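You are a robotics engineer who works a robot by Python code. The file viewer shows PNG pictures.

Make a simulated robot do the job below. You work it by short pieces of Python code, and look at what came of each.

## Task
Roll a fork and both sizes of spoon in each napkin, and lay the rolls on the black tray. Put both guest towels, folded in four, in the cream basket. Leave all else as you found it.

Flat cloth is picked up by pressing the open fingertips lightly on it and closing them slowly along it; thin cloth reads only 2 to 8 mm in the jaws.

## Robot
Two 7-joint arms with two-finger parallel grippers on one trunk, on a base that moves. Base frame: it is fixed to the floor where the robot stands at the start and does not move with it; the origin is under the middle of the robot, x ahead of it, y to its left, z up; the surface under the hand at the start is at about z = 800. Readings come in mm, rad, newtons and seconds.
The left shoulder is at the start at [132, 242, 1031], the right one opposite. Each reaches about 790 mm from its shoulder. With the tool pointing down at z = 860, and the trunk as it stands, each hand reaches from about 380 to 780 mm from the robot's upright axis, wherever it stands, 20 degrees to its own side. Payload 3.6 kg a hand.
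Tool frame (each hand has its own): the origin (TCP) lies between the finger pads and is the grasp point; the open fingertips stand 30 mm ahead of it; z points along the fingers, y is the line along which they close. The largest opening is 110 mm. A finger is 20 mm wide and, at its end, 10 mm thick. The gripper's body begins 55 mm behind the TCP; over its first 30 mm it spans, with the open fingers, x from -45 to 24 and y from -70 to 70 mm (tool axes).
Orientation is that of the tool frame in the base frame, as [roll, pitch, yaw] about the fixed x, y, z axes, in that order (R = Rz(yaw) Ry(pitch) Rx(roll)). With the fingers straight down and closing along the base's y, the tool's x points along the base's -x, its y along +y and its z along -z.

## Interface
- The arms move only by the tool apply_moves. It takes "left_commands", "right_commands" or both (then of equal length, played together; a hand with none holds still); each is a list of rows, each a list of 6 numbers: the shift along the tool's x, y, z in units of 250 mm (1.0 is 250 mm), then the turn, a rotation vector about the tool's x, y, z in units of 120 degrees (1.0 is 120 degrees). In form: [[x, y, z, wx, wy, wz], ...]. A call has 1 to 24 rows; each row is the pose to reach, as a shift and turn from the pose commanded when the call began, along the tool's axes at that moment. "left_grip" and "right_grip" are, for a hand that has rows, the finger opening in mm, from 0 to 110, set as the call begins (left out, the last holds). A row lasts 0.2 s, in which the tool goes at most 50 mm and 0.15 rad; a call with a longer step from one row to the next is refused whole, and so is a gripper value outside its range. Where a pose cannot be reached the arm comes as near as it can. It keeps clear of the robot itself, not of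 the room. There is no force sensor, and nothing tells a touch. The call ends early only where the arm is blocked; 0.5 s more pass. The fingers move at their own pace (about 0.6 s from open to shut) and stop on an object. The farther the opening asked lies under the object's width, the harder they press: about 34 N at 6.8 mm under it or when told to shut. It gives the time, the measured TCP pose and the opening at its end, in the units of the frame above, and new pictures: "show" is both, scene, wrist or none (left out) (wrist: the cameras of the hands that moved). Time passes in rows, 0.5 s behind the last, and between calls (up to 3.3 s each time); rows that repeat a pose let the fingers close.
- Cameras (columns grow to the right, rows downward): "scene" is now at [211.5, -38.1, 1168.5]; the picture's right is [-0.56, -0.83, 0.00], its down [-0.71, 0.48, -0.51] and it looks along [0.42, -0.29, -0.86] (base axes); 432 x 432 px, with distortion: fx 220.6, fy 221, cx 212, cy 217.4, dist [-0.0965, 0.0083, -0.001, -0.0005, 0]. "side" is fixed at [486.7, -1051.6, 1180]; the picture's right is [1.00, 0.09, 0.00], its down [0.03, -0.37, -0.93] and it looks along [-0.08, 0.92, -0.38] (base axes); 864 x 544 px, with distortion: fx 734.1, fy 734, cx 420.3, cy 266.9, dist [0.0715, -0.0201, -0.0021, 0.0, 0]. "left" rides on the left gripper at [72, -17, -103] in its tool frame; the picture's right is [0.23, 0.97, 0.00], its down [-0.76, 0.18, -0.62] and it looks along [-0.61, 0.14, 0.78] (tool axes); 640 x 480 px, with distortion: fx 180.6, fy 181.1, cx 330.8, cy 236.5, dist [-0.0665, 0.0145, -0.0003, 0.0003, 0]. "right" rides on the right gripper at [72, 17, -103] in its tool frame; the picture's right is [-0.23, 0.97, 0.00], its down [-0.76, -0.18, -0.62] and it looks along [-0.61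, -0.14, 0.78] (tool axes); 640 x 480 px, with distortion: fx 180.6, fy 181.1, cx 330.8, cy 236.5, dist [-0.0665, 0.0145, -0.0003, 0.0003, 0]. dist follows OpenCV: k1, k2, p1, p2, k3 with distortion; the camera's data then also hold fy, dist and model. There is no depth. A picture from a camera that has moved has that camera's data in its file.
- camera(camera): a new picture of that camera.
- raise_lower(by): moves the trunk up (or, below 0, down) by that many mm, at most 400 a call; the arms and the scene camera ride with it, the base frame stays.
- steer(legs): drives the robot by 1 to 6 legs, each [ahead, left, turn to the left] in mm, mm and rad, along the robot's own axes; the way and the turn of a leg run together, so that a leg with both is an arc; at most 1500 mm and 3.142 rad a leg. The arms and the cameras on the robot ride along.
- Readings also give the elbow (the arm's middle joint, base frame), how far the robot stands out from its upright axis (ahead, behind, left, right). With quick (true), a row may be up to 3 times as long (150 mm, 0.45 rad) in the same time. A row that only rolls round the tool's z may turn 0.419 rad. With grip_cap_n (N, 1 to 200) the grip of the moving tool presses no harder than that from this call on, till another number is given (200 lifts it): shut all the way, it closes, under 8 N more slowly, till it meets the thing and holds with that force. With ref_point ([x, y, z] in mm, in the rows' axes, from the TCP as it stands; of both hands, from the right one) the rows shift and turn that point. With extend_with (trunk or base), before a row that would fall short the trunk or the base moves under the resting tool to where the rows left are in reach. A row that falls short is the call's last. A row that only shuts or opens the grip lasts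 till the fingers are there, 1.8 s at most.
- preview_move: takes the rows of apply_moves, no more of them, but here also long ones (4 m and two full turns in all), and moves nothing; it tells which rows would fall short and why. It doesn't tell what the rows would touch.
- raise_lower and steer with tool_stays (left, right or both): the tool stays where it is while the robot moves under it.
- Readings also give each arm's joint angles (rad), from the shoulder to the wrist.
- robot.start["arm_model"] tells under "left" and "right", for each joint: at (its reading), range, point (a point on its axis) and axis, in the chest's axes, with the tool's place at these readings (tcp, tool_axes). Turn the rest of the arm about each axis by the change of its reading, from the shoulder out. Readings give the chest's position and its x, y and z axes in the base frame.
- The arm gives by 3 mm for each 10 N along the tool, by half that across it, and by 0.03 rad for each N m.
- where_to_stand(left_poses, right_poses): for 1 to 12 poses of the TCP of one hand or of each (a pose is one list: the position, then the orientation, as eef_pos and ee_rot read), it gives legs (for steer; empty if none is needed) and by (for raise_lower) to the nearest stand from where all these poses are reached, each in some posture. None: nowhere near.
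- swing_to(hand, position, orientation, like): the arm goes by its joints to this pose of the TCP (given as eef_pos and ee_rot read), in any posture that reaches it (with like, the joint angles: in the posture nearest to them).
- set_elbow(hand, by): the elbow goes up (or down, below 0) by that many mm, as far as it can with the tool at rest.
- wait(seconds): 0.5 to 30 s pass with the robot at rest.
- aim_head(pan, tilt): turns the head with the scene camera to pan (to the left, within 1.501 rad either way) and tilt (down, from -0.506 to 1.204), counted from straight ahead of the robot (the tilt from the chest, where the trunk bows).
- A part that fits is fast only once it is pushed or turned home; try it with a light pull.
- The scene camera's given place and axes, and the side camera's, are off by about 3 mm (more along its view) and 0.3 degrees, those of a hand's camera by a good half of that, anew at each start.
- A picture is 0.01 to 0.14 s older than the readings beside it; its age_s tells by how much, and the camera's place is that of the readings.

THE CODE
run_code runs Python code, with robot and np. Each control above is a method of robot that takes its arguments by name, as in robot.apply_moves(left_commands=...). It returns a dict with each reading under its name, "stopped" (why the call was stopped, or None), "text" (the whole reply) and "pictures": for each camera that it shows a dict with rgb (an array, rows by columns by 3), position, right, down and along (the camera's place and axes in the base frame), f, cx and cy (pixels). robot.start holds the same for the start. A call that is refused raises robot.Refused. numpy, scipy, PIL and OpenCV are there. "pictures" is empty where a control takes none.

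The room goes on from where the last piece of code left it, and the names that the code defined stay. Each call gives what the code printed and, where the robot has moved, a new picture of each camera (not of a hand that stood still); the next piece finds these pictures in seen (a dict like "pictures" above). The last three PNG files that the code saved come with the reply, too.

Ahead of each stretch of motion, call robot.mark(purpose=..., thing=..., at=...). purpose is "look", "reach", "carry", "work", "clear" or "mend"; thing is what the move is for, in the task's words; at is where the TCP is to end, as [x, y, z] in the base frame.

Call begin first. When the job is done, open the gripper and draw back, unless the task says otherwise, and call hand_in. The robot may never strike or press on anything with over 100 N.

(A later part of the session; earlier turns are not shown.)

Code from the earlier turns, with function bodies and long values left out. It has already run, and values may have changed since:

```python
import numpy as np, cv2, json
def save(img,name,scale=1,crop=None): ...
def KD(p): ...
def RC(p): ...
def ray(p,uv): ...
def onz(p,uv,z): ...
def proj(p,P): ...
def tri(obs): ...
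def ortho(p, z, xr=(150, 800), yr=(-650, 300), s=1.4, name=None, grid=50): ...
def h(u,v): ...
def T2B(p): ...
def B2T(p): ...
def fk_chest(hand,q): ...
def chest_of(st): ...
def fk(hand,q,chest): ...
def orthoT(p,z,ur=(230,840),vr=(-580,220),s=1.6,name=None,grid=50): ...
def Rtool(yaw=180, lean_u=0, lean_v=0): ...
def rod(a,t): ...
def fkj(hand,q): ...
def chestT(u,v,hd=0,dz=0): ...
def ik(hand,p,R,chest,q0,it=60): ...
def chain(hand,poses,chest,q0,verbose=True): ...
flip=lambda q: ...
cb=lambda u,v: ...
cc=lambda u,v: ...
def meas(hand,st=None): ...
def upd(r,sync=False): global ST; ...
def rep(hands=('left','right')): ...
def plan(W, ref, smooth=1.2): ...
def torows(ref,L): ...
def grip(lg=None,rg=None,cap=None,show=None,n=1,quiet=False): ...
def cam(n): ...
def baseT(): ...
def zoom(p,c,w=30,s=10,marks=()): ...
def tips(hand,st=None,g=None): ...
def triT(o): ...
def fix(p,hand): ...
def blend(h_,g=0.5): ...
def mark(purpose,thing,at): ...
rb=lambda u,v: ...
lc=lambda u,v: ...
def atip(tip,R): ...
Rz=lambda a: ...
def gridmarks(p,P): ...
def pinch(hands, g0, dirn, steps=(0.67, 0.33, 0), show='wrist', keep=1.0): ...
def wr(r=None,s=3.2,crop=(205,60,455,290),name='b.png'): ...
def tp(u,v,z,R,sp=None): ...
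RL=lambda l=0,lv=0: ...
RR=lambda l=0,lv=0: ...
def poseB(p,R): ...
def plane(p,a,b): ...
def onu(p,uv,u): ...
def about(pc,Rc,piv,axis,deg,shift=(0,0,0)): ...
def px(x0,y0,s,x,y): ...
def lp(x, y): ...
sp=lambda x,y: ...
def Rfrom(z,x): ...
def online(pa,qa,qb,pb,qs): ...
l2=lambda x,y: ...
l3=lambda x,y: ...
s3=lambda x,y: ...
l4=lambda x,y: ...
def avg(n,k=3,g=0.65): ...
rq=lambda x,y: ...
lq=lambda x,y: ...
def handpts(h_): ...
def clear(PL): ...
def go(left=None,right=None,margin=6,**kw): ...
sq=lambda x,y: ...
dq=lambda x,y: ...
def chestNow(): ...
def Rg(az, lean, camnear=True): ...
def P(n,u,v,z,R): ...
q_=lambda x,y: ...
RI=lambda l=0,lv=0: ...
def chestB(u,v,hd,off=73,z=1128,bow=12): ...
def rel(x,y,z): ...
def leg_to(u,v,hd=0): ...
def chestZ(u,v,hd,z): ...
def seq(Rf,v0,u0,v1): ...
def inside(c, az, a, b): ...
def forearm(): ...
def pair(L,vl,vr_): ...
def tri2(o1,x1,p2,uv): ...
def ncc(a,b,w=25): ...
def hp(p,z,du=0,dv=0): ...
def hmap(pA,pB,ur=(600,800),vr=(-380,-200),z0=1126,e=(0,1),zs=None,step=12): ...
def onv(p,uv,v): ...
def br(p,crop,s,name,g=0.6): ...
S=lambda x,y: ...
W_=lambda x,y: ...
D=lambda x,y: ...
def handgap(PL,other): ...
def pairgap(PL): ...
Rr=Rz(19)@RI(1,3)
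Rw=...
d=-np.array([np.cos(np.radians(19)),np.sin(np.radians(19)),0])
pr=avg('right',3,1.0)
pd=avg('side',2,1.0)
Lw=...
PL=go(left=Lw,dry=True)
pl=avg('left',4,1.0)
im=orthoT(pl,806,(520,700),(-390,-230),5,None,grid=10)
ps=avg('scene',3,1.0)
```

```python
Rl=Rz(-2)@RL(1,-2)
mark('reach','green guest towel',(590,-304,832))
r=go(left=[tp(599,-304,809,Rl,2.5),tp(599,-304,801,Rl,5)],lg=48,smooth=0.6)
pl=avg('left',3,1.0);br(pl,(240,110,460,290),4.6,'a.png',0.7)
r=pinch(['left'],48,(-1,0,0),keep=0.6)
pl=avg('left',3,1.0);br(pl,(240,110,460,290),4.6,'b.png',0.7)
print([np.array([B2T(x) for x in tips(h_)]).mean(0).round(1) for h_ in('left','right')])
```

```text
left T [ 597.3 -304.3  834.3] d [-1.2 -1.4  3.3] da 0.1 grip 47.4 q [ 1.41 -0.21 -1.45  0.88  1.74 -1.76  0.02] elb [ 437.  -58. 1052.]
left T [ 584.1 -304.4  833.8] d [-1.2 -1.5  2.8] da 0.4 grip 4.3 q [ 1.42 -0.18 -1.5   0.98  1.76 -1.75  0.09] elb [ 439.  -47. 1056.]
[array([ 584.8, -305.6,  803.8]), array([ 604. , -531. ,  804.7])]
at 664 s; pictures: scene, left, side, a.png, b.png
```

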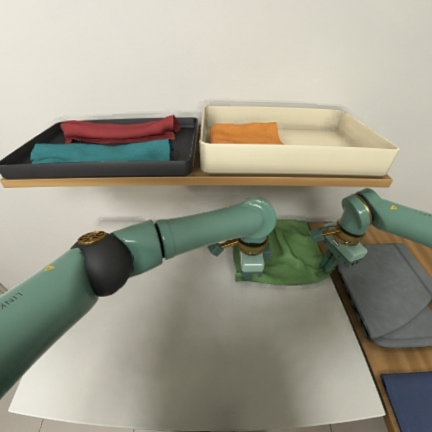

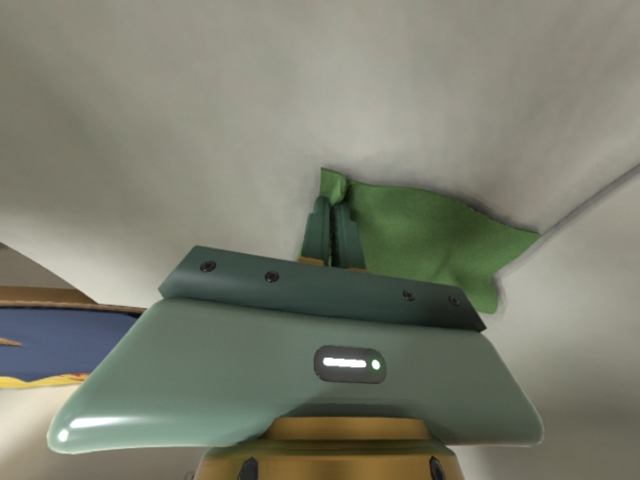

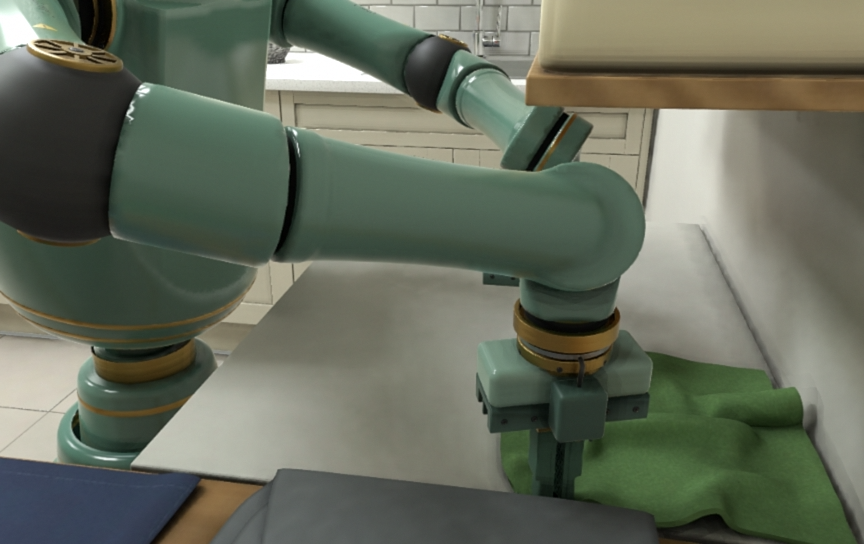

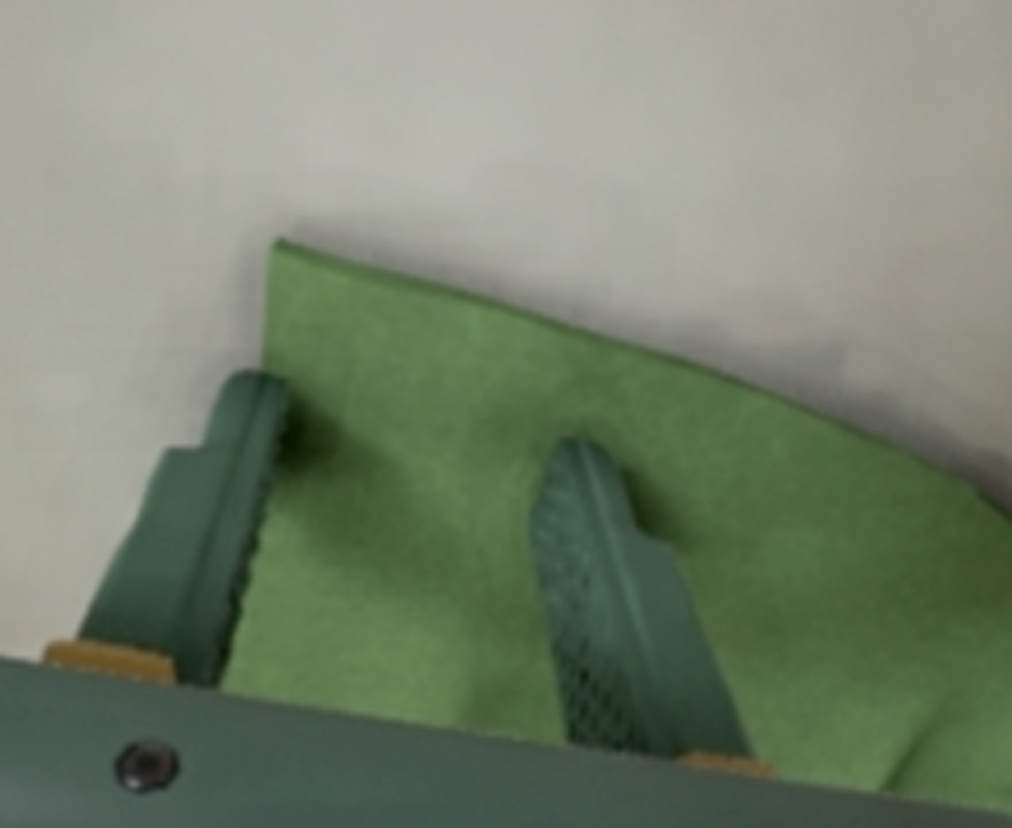

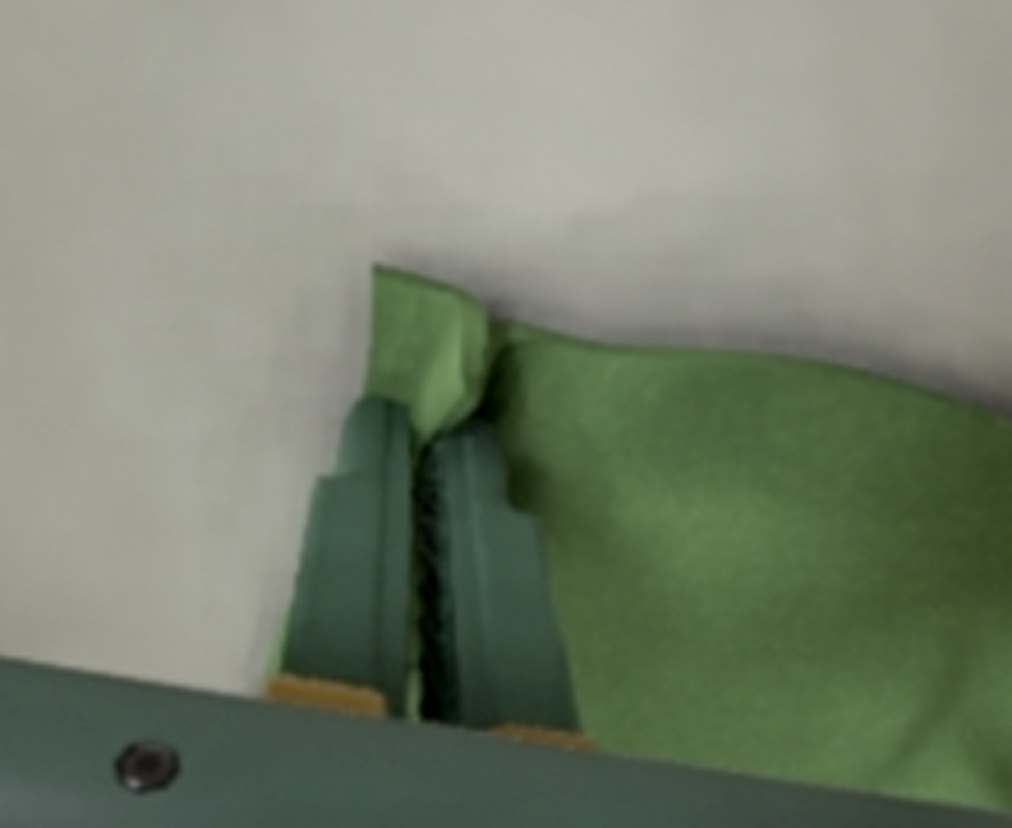

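```python
Lw=[tp(578,-280,809,Rz(0)@RL(2,-3),16),tp(520,-160,812,RL(5,-4),34),tp(475,-93,850,RL(3,-4),34)]
Rw=[tp(595,-505,809,Rz(12)@RI(2,3),16),tp(524,-386,812,Rz(3)@RI(5,3),34),tp(475,-319,850,RI(3,4),34)]
PL=go(left=Lw,right=Rw,dry=True);print(pairgap(PL))
mark('work','green guest towel',(474,-321,880))
r=go(left=Lw,right=Rw,margin=10)
ps=cam('scene'); orthoT(ps,805,(350,840),(-560,40),1.6,'o.png')
pd=avg('side',2,1.0);br(pd,(400,220,760,420),3,'a.png',0.7)
pl=cam('left');pr=cam('right')
print([np.array([B2T(x) for x in tips(h_)]).mean(0).round(1) for h_ in('left','right')])
```

```text
clearance {'left': (19.7, 'wrist', 'shelf', 2), 'right': (19.1, 'wrist', 'shelf', 2)}
10 rows; every row is in reach
95.0
left T [474.4 -91.  881.1] d [ 1.  -0.1  1.2] da 0.2 grip 4.7 q [ 1.48  0.66 -1.55  2.13  1.82 -1.79  0.46] elb [ 405.  205. 1083.]
right T [ 473.9 -322.   879.2] d [ 0.5 -0.9 -0.7] da 0.5 grip 4.9 q [ 1.48  0.68 -1.57  2.15 -2.44  1.78 -0.64] elb [ 406. -619. 1084.]
[array([476. , -93.2, 851.2]), array([ 475.7, -319.8,  849.3])]
at 667 s; pictures: scene, right, left, side, o.png, a.png
```

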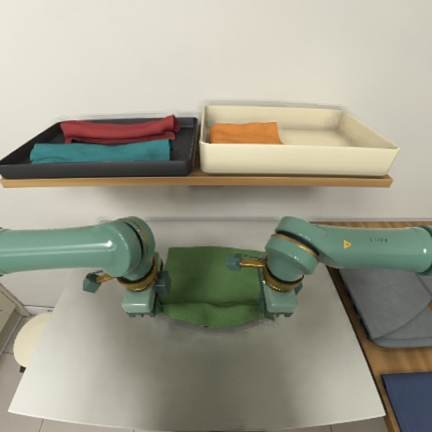

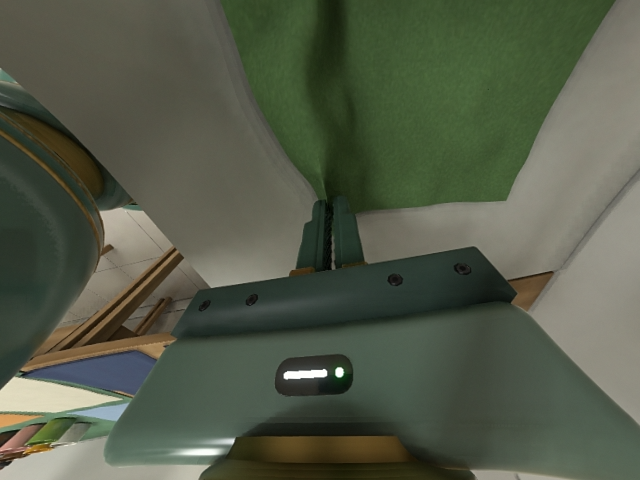

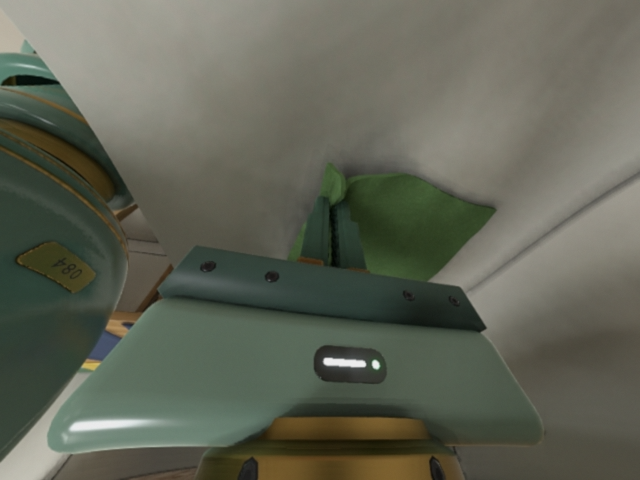

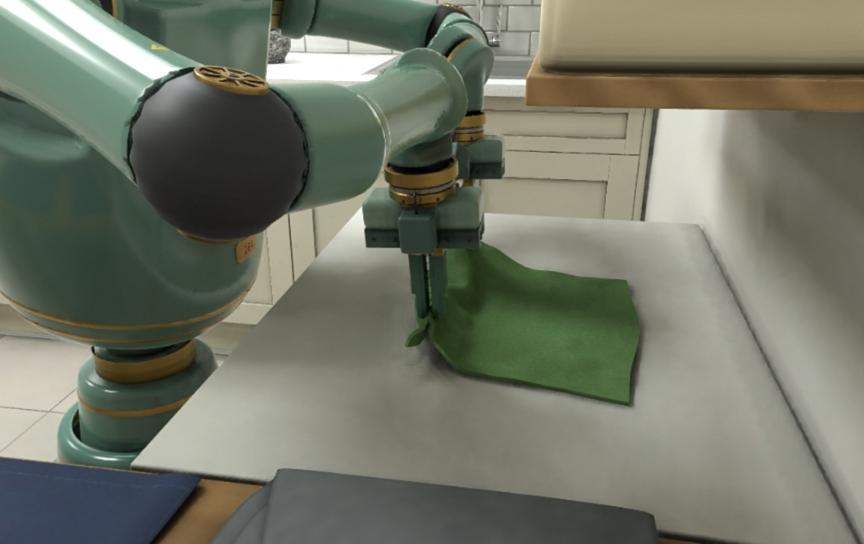

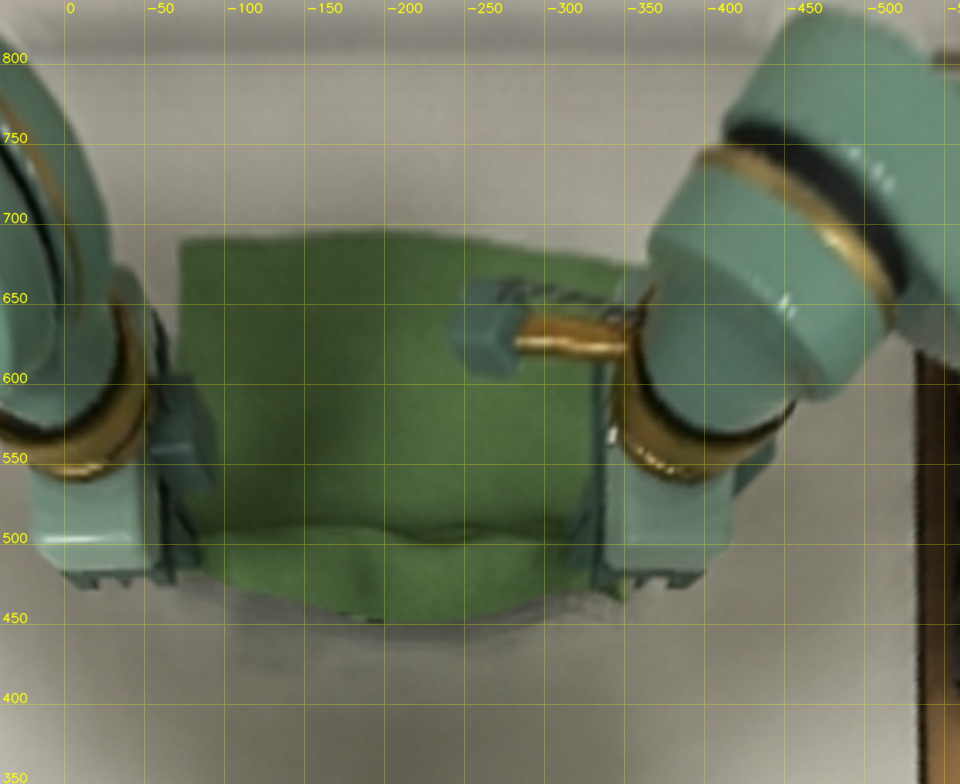

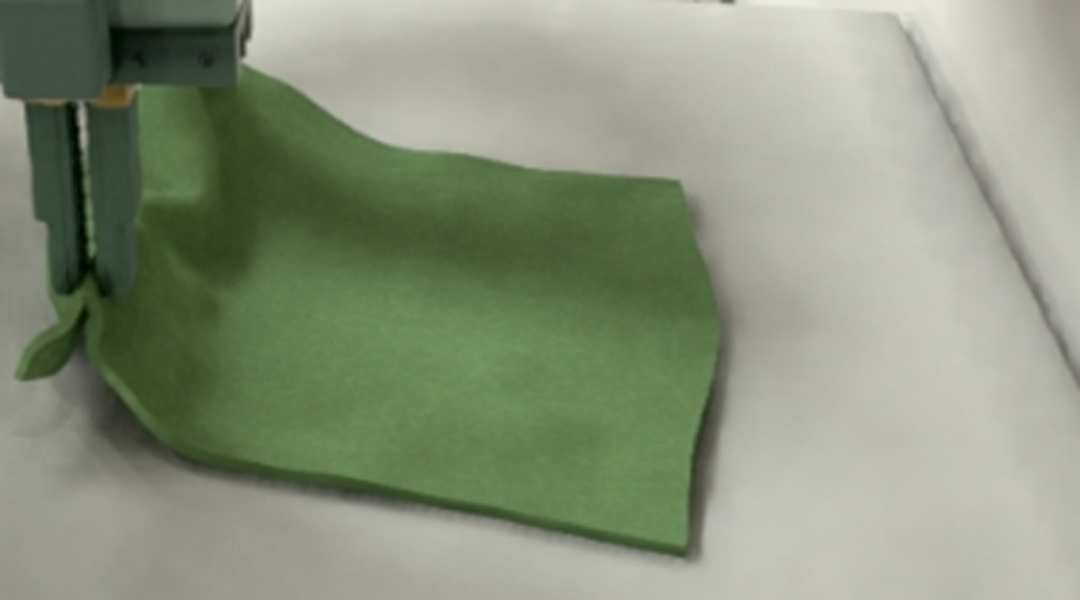

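```python
a=B2T(onz(pl,(495,209),803));b=B2T(onz(pr,(507,200),803));print(a,b,np.linalg.norm(a-b))
print(B2T(onz(pd,(626,280),804)),B2T(onz(pd,(629,403),804)))
mark('work','green guest towel',(405,-321,1105))
r=upd(robot.steer(legs=[leg_to(2,-205,0)]),sync=True);print(baseT())
r=upd(robot.raise_lower(by=225),sync=True);rep();print(chestNow()[0])
ps=cam('scene'); save(ps,'scene.png',4,(110,200,330,380))
```

```text
[687.64762352 -84.41913603 803.        ] [ 677.94576428 -382.93496936  803.        ] 298.6734484797676
[689.64878498 -80.3798683  804.        ] [ 672.92878579 -380.20823488  804.        ]
(np.float64(1.1076673032893563), np.float64(-210.31821859540656), np.float64(0.39230938723101494))
left T [ 405.6  -91.5 1102.1] d [0. 0. 0.] da 0.0 grip 4.7 q [ 1.46  0.61 -1.68  1.92  1.84 -1.62  0.24] elb [ 302.  192. 1336.]
right T [ 404.4 -321.9 1102.1] d [0. 0. 0.] da 0.0 grip 4.9 q [ 1.48  0.62 -1.71  1.94 -2.26  1.59 -0.69] elb [ 300. -605. 1342.]
[  12.99932416 -205.76097193 1380.1       ]
at 672 s; pictures: scene, right, left, side, scene.png
```

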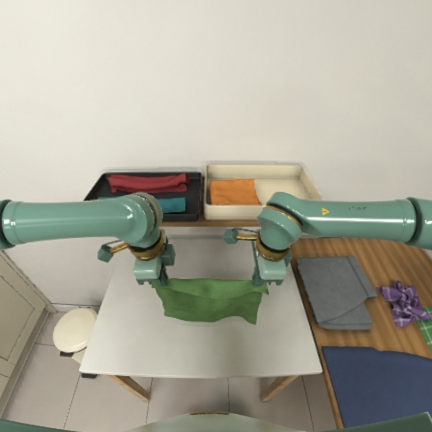

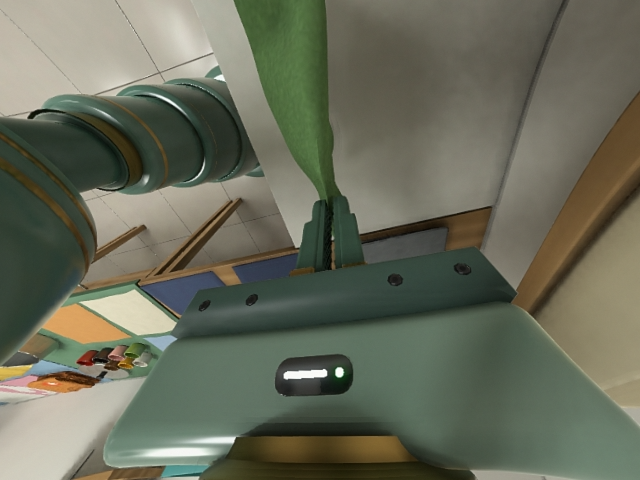

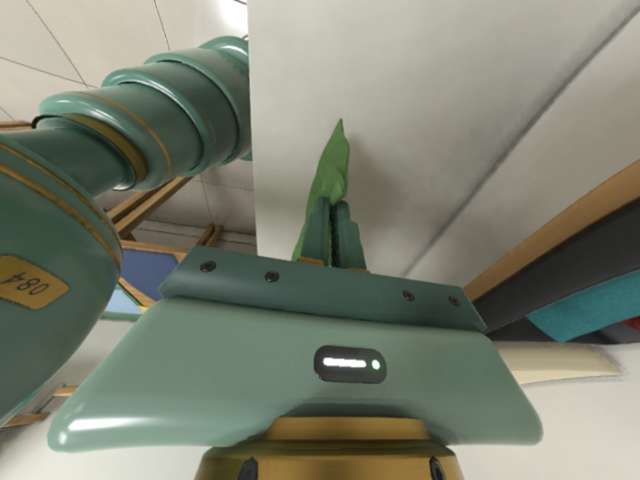

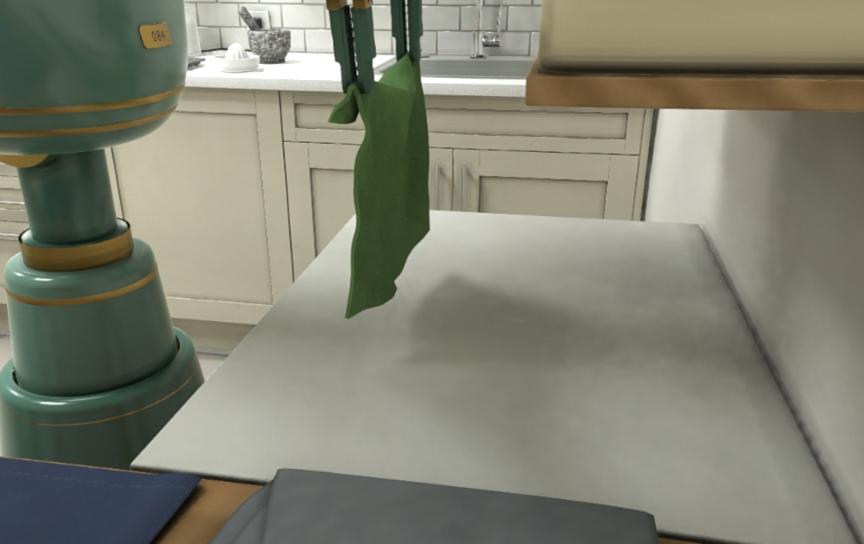

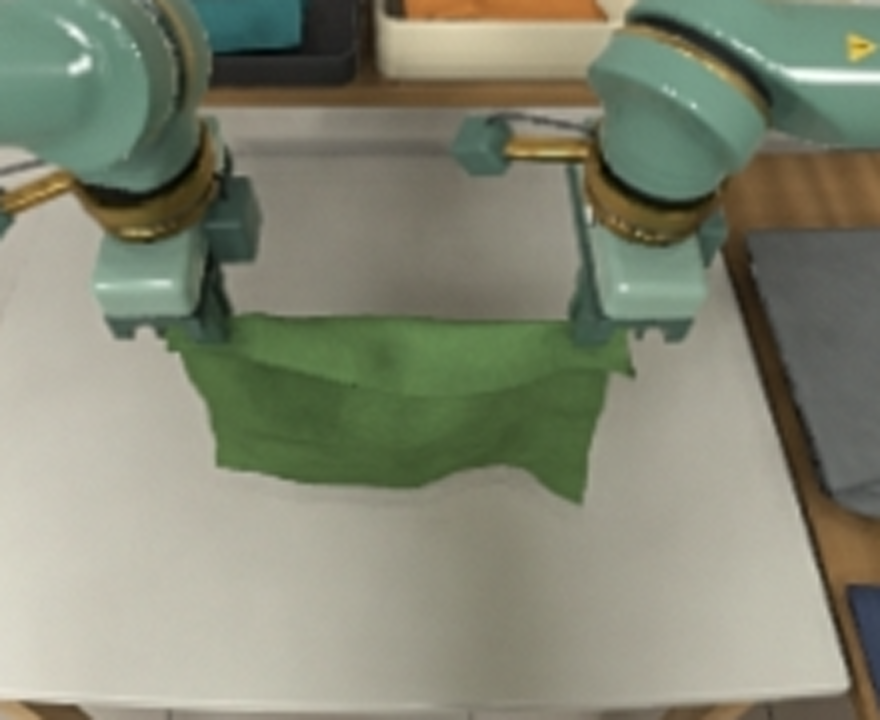

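```python
pl=cam('left');pd=cam('side');ps=cam('scene')
print('BL',triT([(pl,(341,119)),(pd,(429,232))]))
print('BR',triT([(ps,(255.3,325.3)),(pd,(347,317))]))
print('hem R',triT([(ps,(268,293.8)),(pd,(331,121))]))
print([np.array([B2T(x) for x in tips(h_)]).mean(0).round(1) for h_ in('left','right')])
br(pl,(290,100,390,220),8,'a.png',0.7);br(pd,(310,30,450,160),7,'b.png',0.7);br(ps,(140,265,285,335),7,'c.png',0.8)
```

```text
BL (array([426.9, -63.5, 847.2]), [0.1, 0.1])
BR (array([ 391.1, -341. ,  848. ]), [0.1, 0.1])
hem R (array([ 385.8, -344. , 1049.6]), [1.1, 1.1])
[array([ 407.1,  -93.6, 1072.2]), array([ 406.1, -319.8, 1072.2])]
at 674 s; pictures: a.png, b.png, c.png
```

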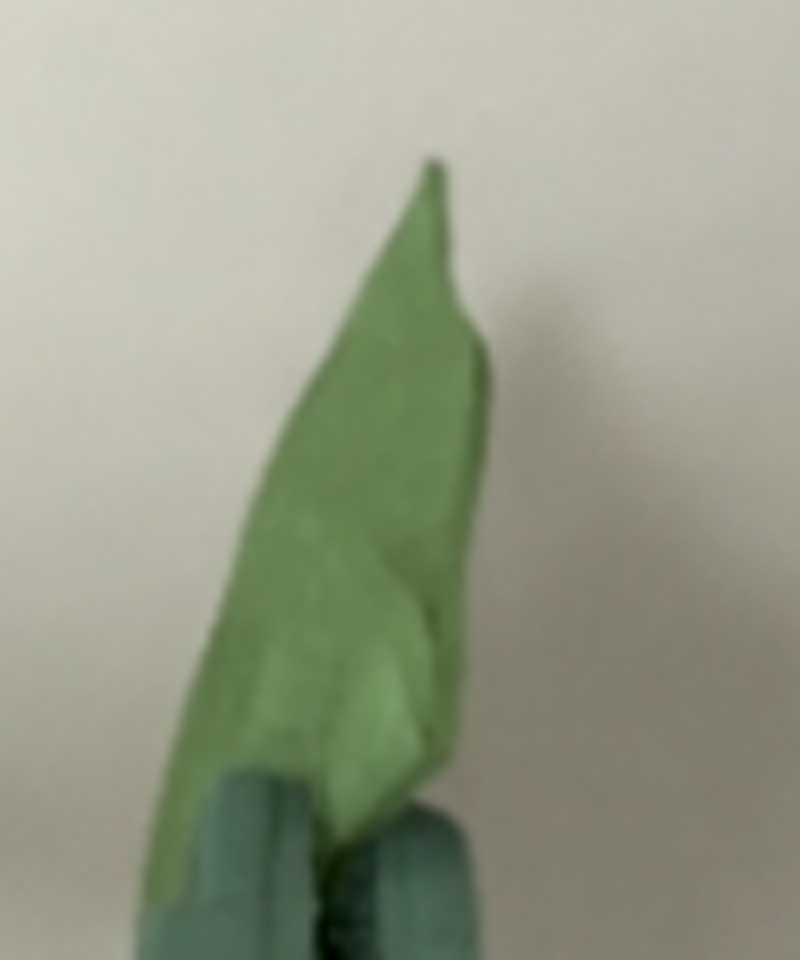

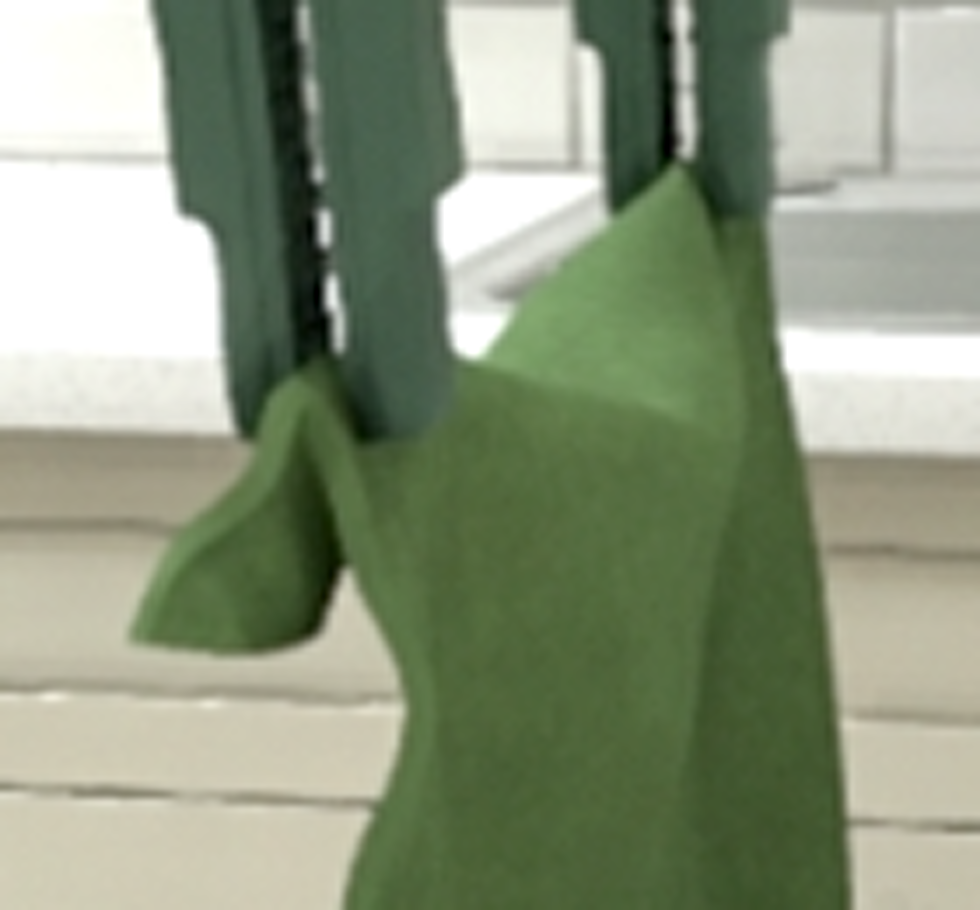

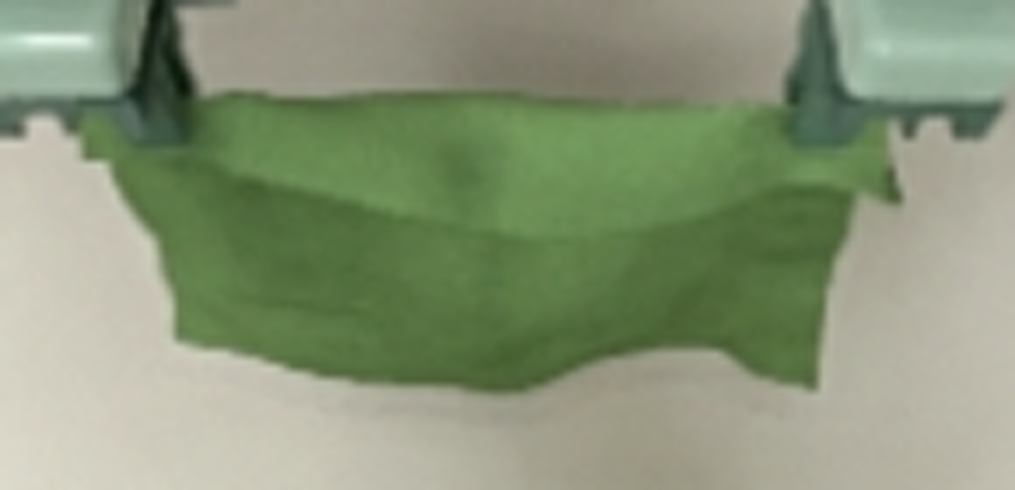

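```python
vl,vr_=-91,-322
Lw,Rw=pair([(238,1052,-12,2,30),(228,1000,-13,2,16),(376,1000,0,4,24),(462,888,3,4,22)],vl,vr_)
PL=go(left=Lw,right=Rw,dry=True)
mark('work','green guest towel',(461,-324,918))
r=go(left=Lw,right=Rw)
ps=cam('scene');pl=cam('left');pr=cam('right');pd=cam('side')
orthoT(ps,804,(250,640),(-460,40),2,'o.png');br(pd,(250,180,500,390),4,'a.png',0.7)
```

```text
clearance {'left': (63.5, 'wrist', 'shelf', 22), 'right': (63.5, 'wrist', 'shelf', 22)}
23 rows; every row is in reach
left T [460.9 -89.1 923.8] d [ 0.5 -0.2  5.9] da 0.1 grip 4.7 q [ 1.11  0.4  -1.7   1.31  1.53 -1.27 -0.19] elb [ 291.  129. 1238.]
right T [ 460.5 -322.4  918.9] d [0.1 1.7 1. ] da 0.2 grip 4.6 q [ 1.14  0.4  -1.77  1.32 -2.26  1.22 -0.86] elb [ 299. -540. 1242.]
at 679 s; pictures: scene, right, left, side, o.png, a.png
```

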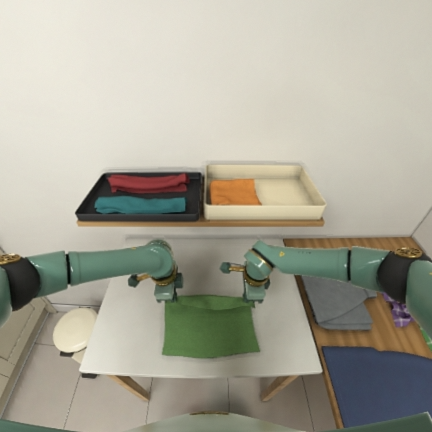

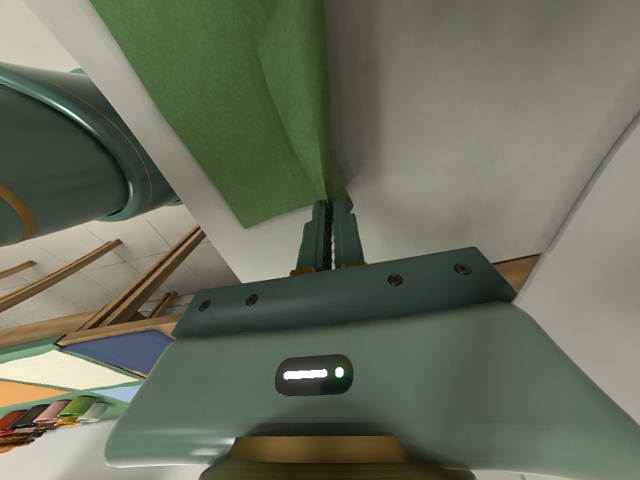

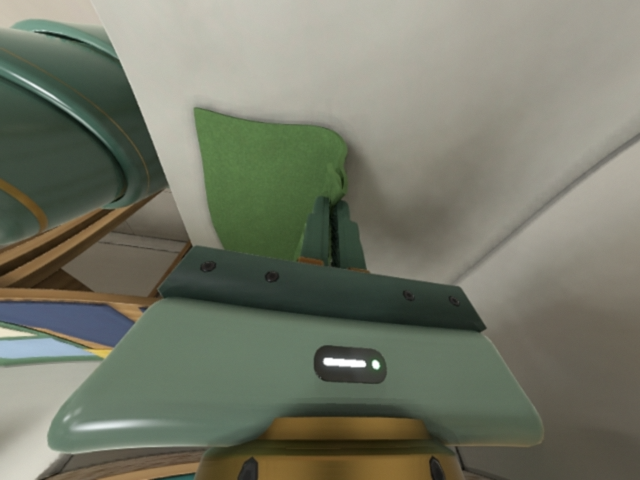

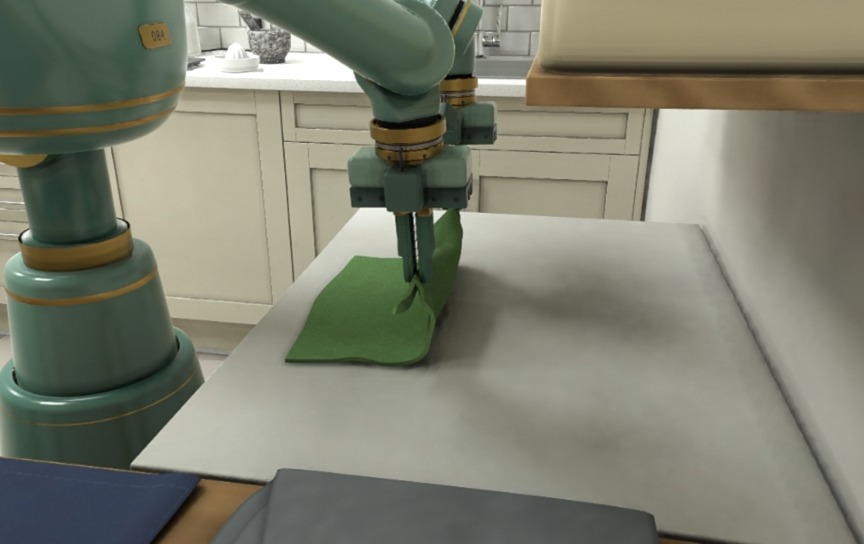

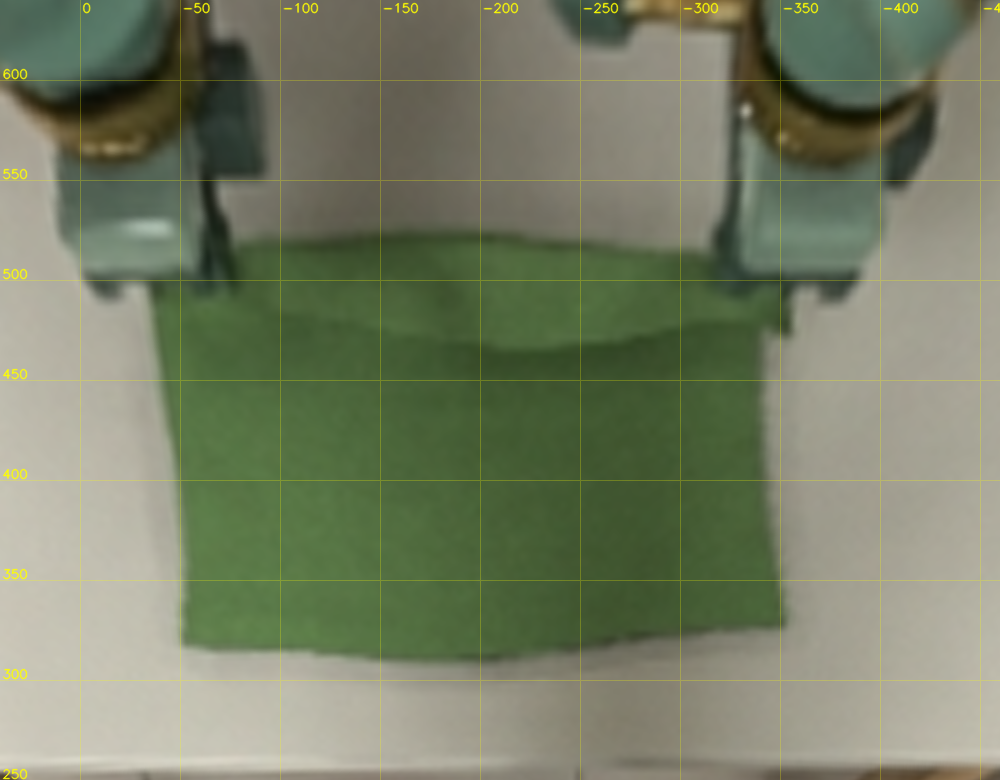

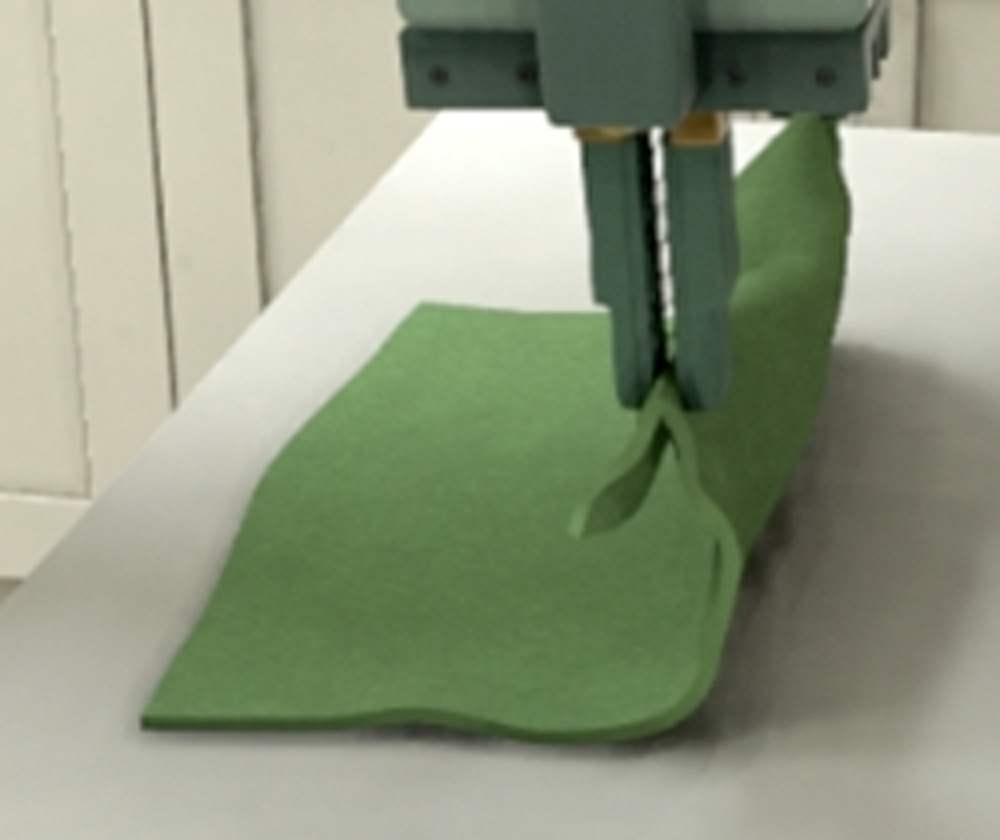

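```python
print('L',B2T(onz(pl,(194,107),803)),B2T(onz(pd,(355,256),804)))
print('R',B2T(onz(pr,(245,228),803)),B2T(onz(pd,(285,360),804)))
Lw=[tp(432,-92,868,RL(-10,-5),20),tp(396,-92,845,RL(-20,-7),16),tp(368,-92,828,RL(-28,-8),12)]
Rw=[tp(438,-324,870,RI(-10,5),20),tp(408,-324,848,RI(-20,7),16),tp(384,-324,830,RI(-28,8),12)]
PL=go(left=Lw,right=Rw,dry=True)
r=go(left=Lw,right=Rw)
ps=cam('scene'); pd=cam('side'); br(pd,(250,200,500,390),4,'a.png',0.7)
im=orthoT(ps,808,(250,560),(-420,0),2.4,None);save(np.clip((im/255.)**0.7*300-25,0,255).astype(np.uint8),'o.png')
wr(None,2.4,(150,40,470,300),'wr.png')
```

```text
L [318.58593793 -60.42524888 803.        ] [320.71983525 -62.90158536 804.        ]
R [ 326.45589501 -362.95989498  803.        ] [ 329.64959034 -363.91281853  804.        ]
clearance {'left': (47.5, 'wrist', 'shelf', 2), 'right': (39.5, 'wrist', 'shelf', 2)}
8 rows; every row is in reach
left T [382.7 -87.4 852.8] d [ 0.6  0.9 -1.4] da 0.3 grip 4.6 q [ 0.93  0.2  -1.6   0.78  2.07 -1.58 -0.6 ] elb [ 274.   70. 1183.]
right T [ 399.4 -327.   857.4] d [1.4 0.7 1.2] da 0.3 grip 4.5 q [ 1.    0.16 -1.76  0.69 -1.81  1.53 -1.58] elb [ 288. -469. 1197.]
at 682 s; pictures: scene, right, left, side, a.png, o.png, wr.png
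```

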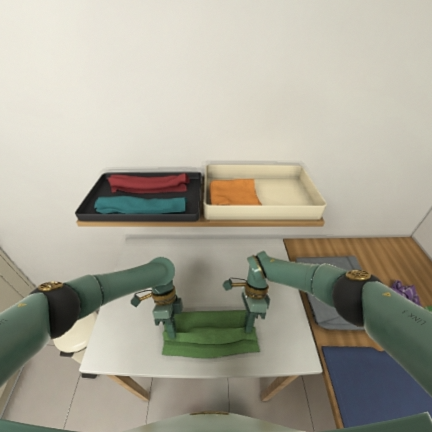

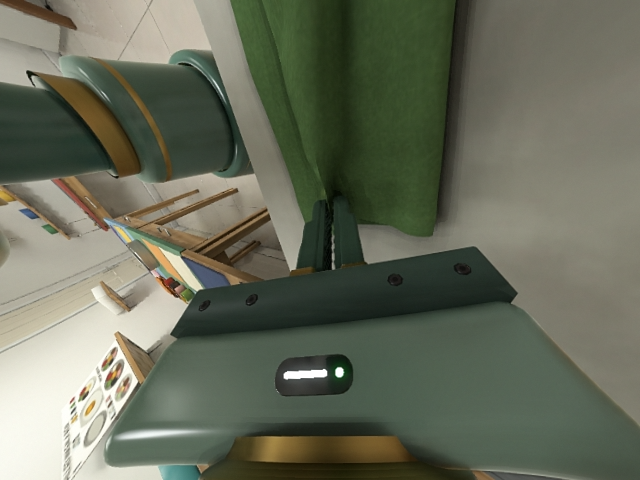

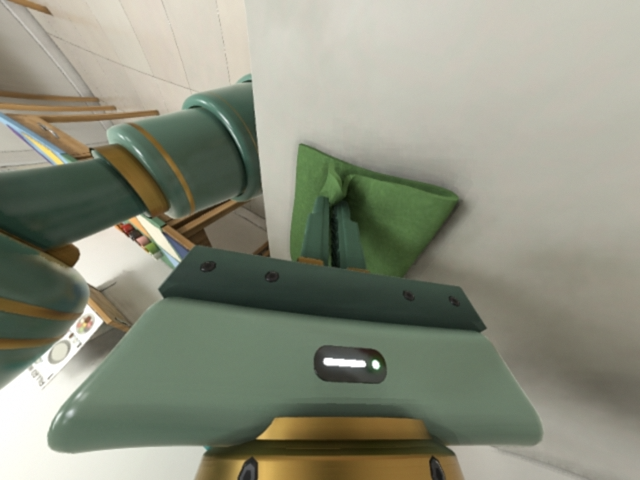

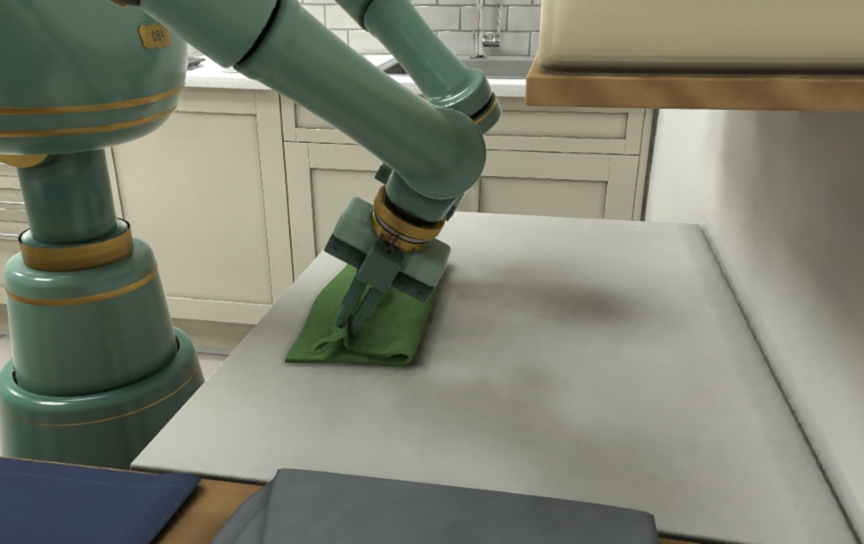

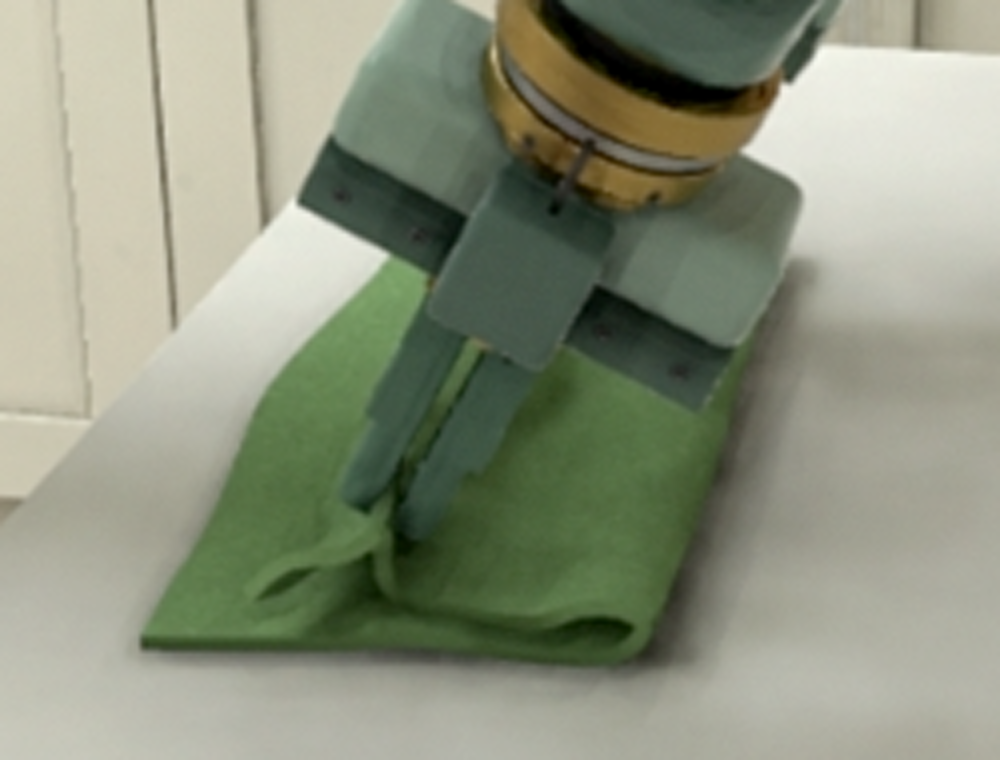

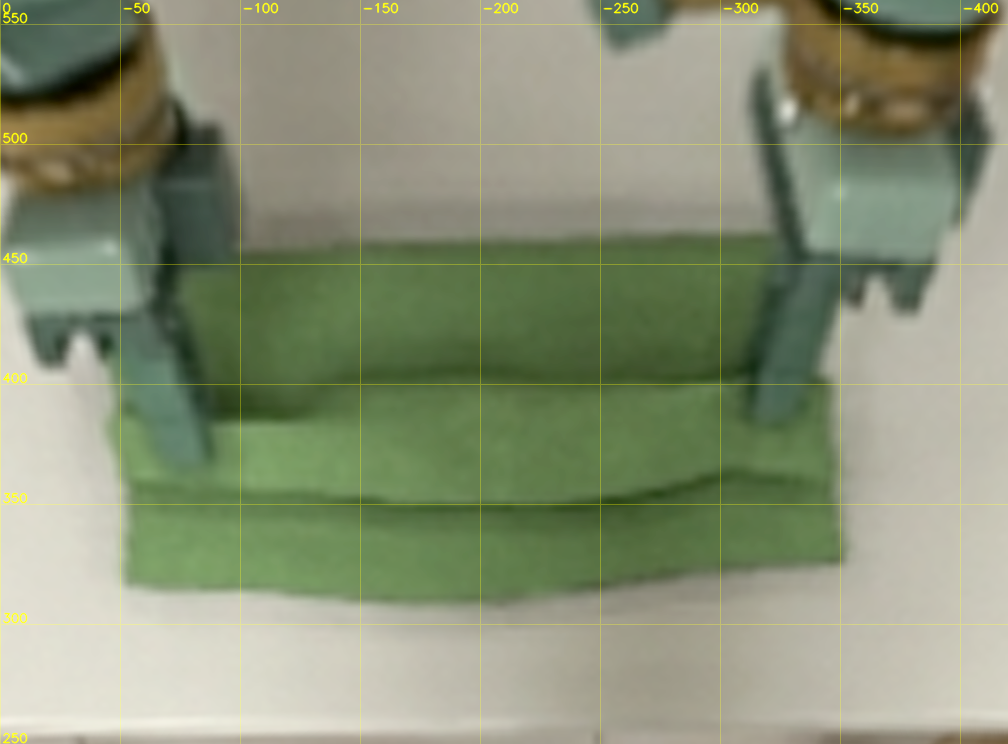

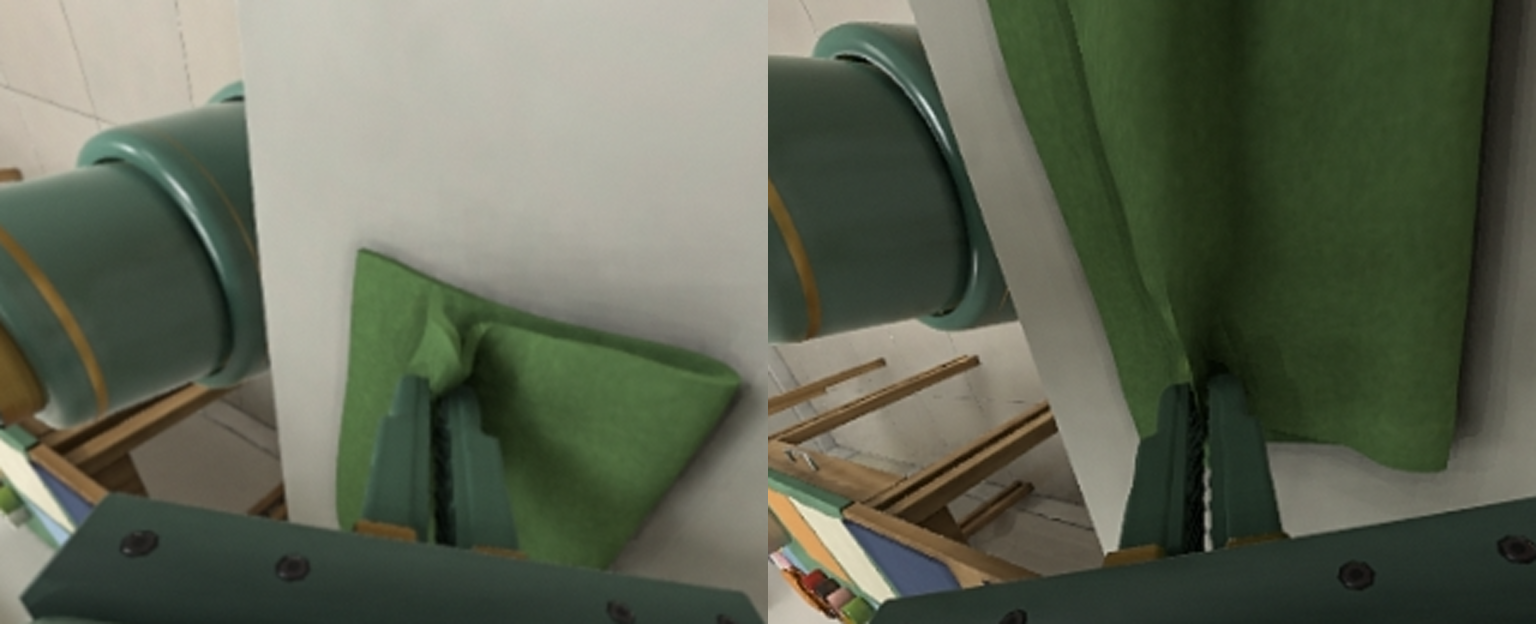

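```python
mark('clear','green guest towel',(375,-335,885))
Lw=[tp(361,-92,829,RL(-28,-8),3),tp(366,-80,860,RL(-18,-6),16)]
Rw=[tp(378,-324,831,RI(-28,8),3),tp(382,-334,862,RI(-18,6),16)]
r=go(left=Lw,right=Rw,lg=40,rg=40,smooth=0.8)
ps=avg('scene',3,1.0); pd=cam('side'); br(pd,(250,200,500,390),4,'a.png',0.7)
im=orthoT(ps,808,(250,560),(-420,0),2.4,None);save(np.clip((im/255.)**0.7*300-25,0,255).astype(np.uint8),'o.png')
wr(None,2.4,(150,40,470,300),'wr.png')
```

```text
left T [376.2 -78.5 888.3] d [ 0.9 -1.5 -0.1] da 0.4 grip 40.4 q [ 1.    0.42 -1.66  1.27  1.85 -1.45 -0.32] elb [ 274.  135. 1210.]
right T [ 389.7 -338.7  890. ] d [-1.6 -1.7 -0.4] da 0.4 grip 40.4 q [ 1.08  0.41 -1.78  1.23 -1.98  1.37 -1.16] elb [ 288. -545. 1226.]
at 683 s; pictures: scene, right, left, side, a.png, o.png, wr.png
```

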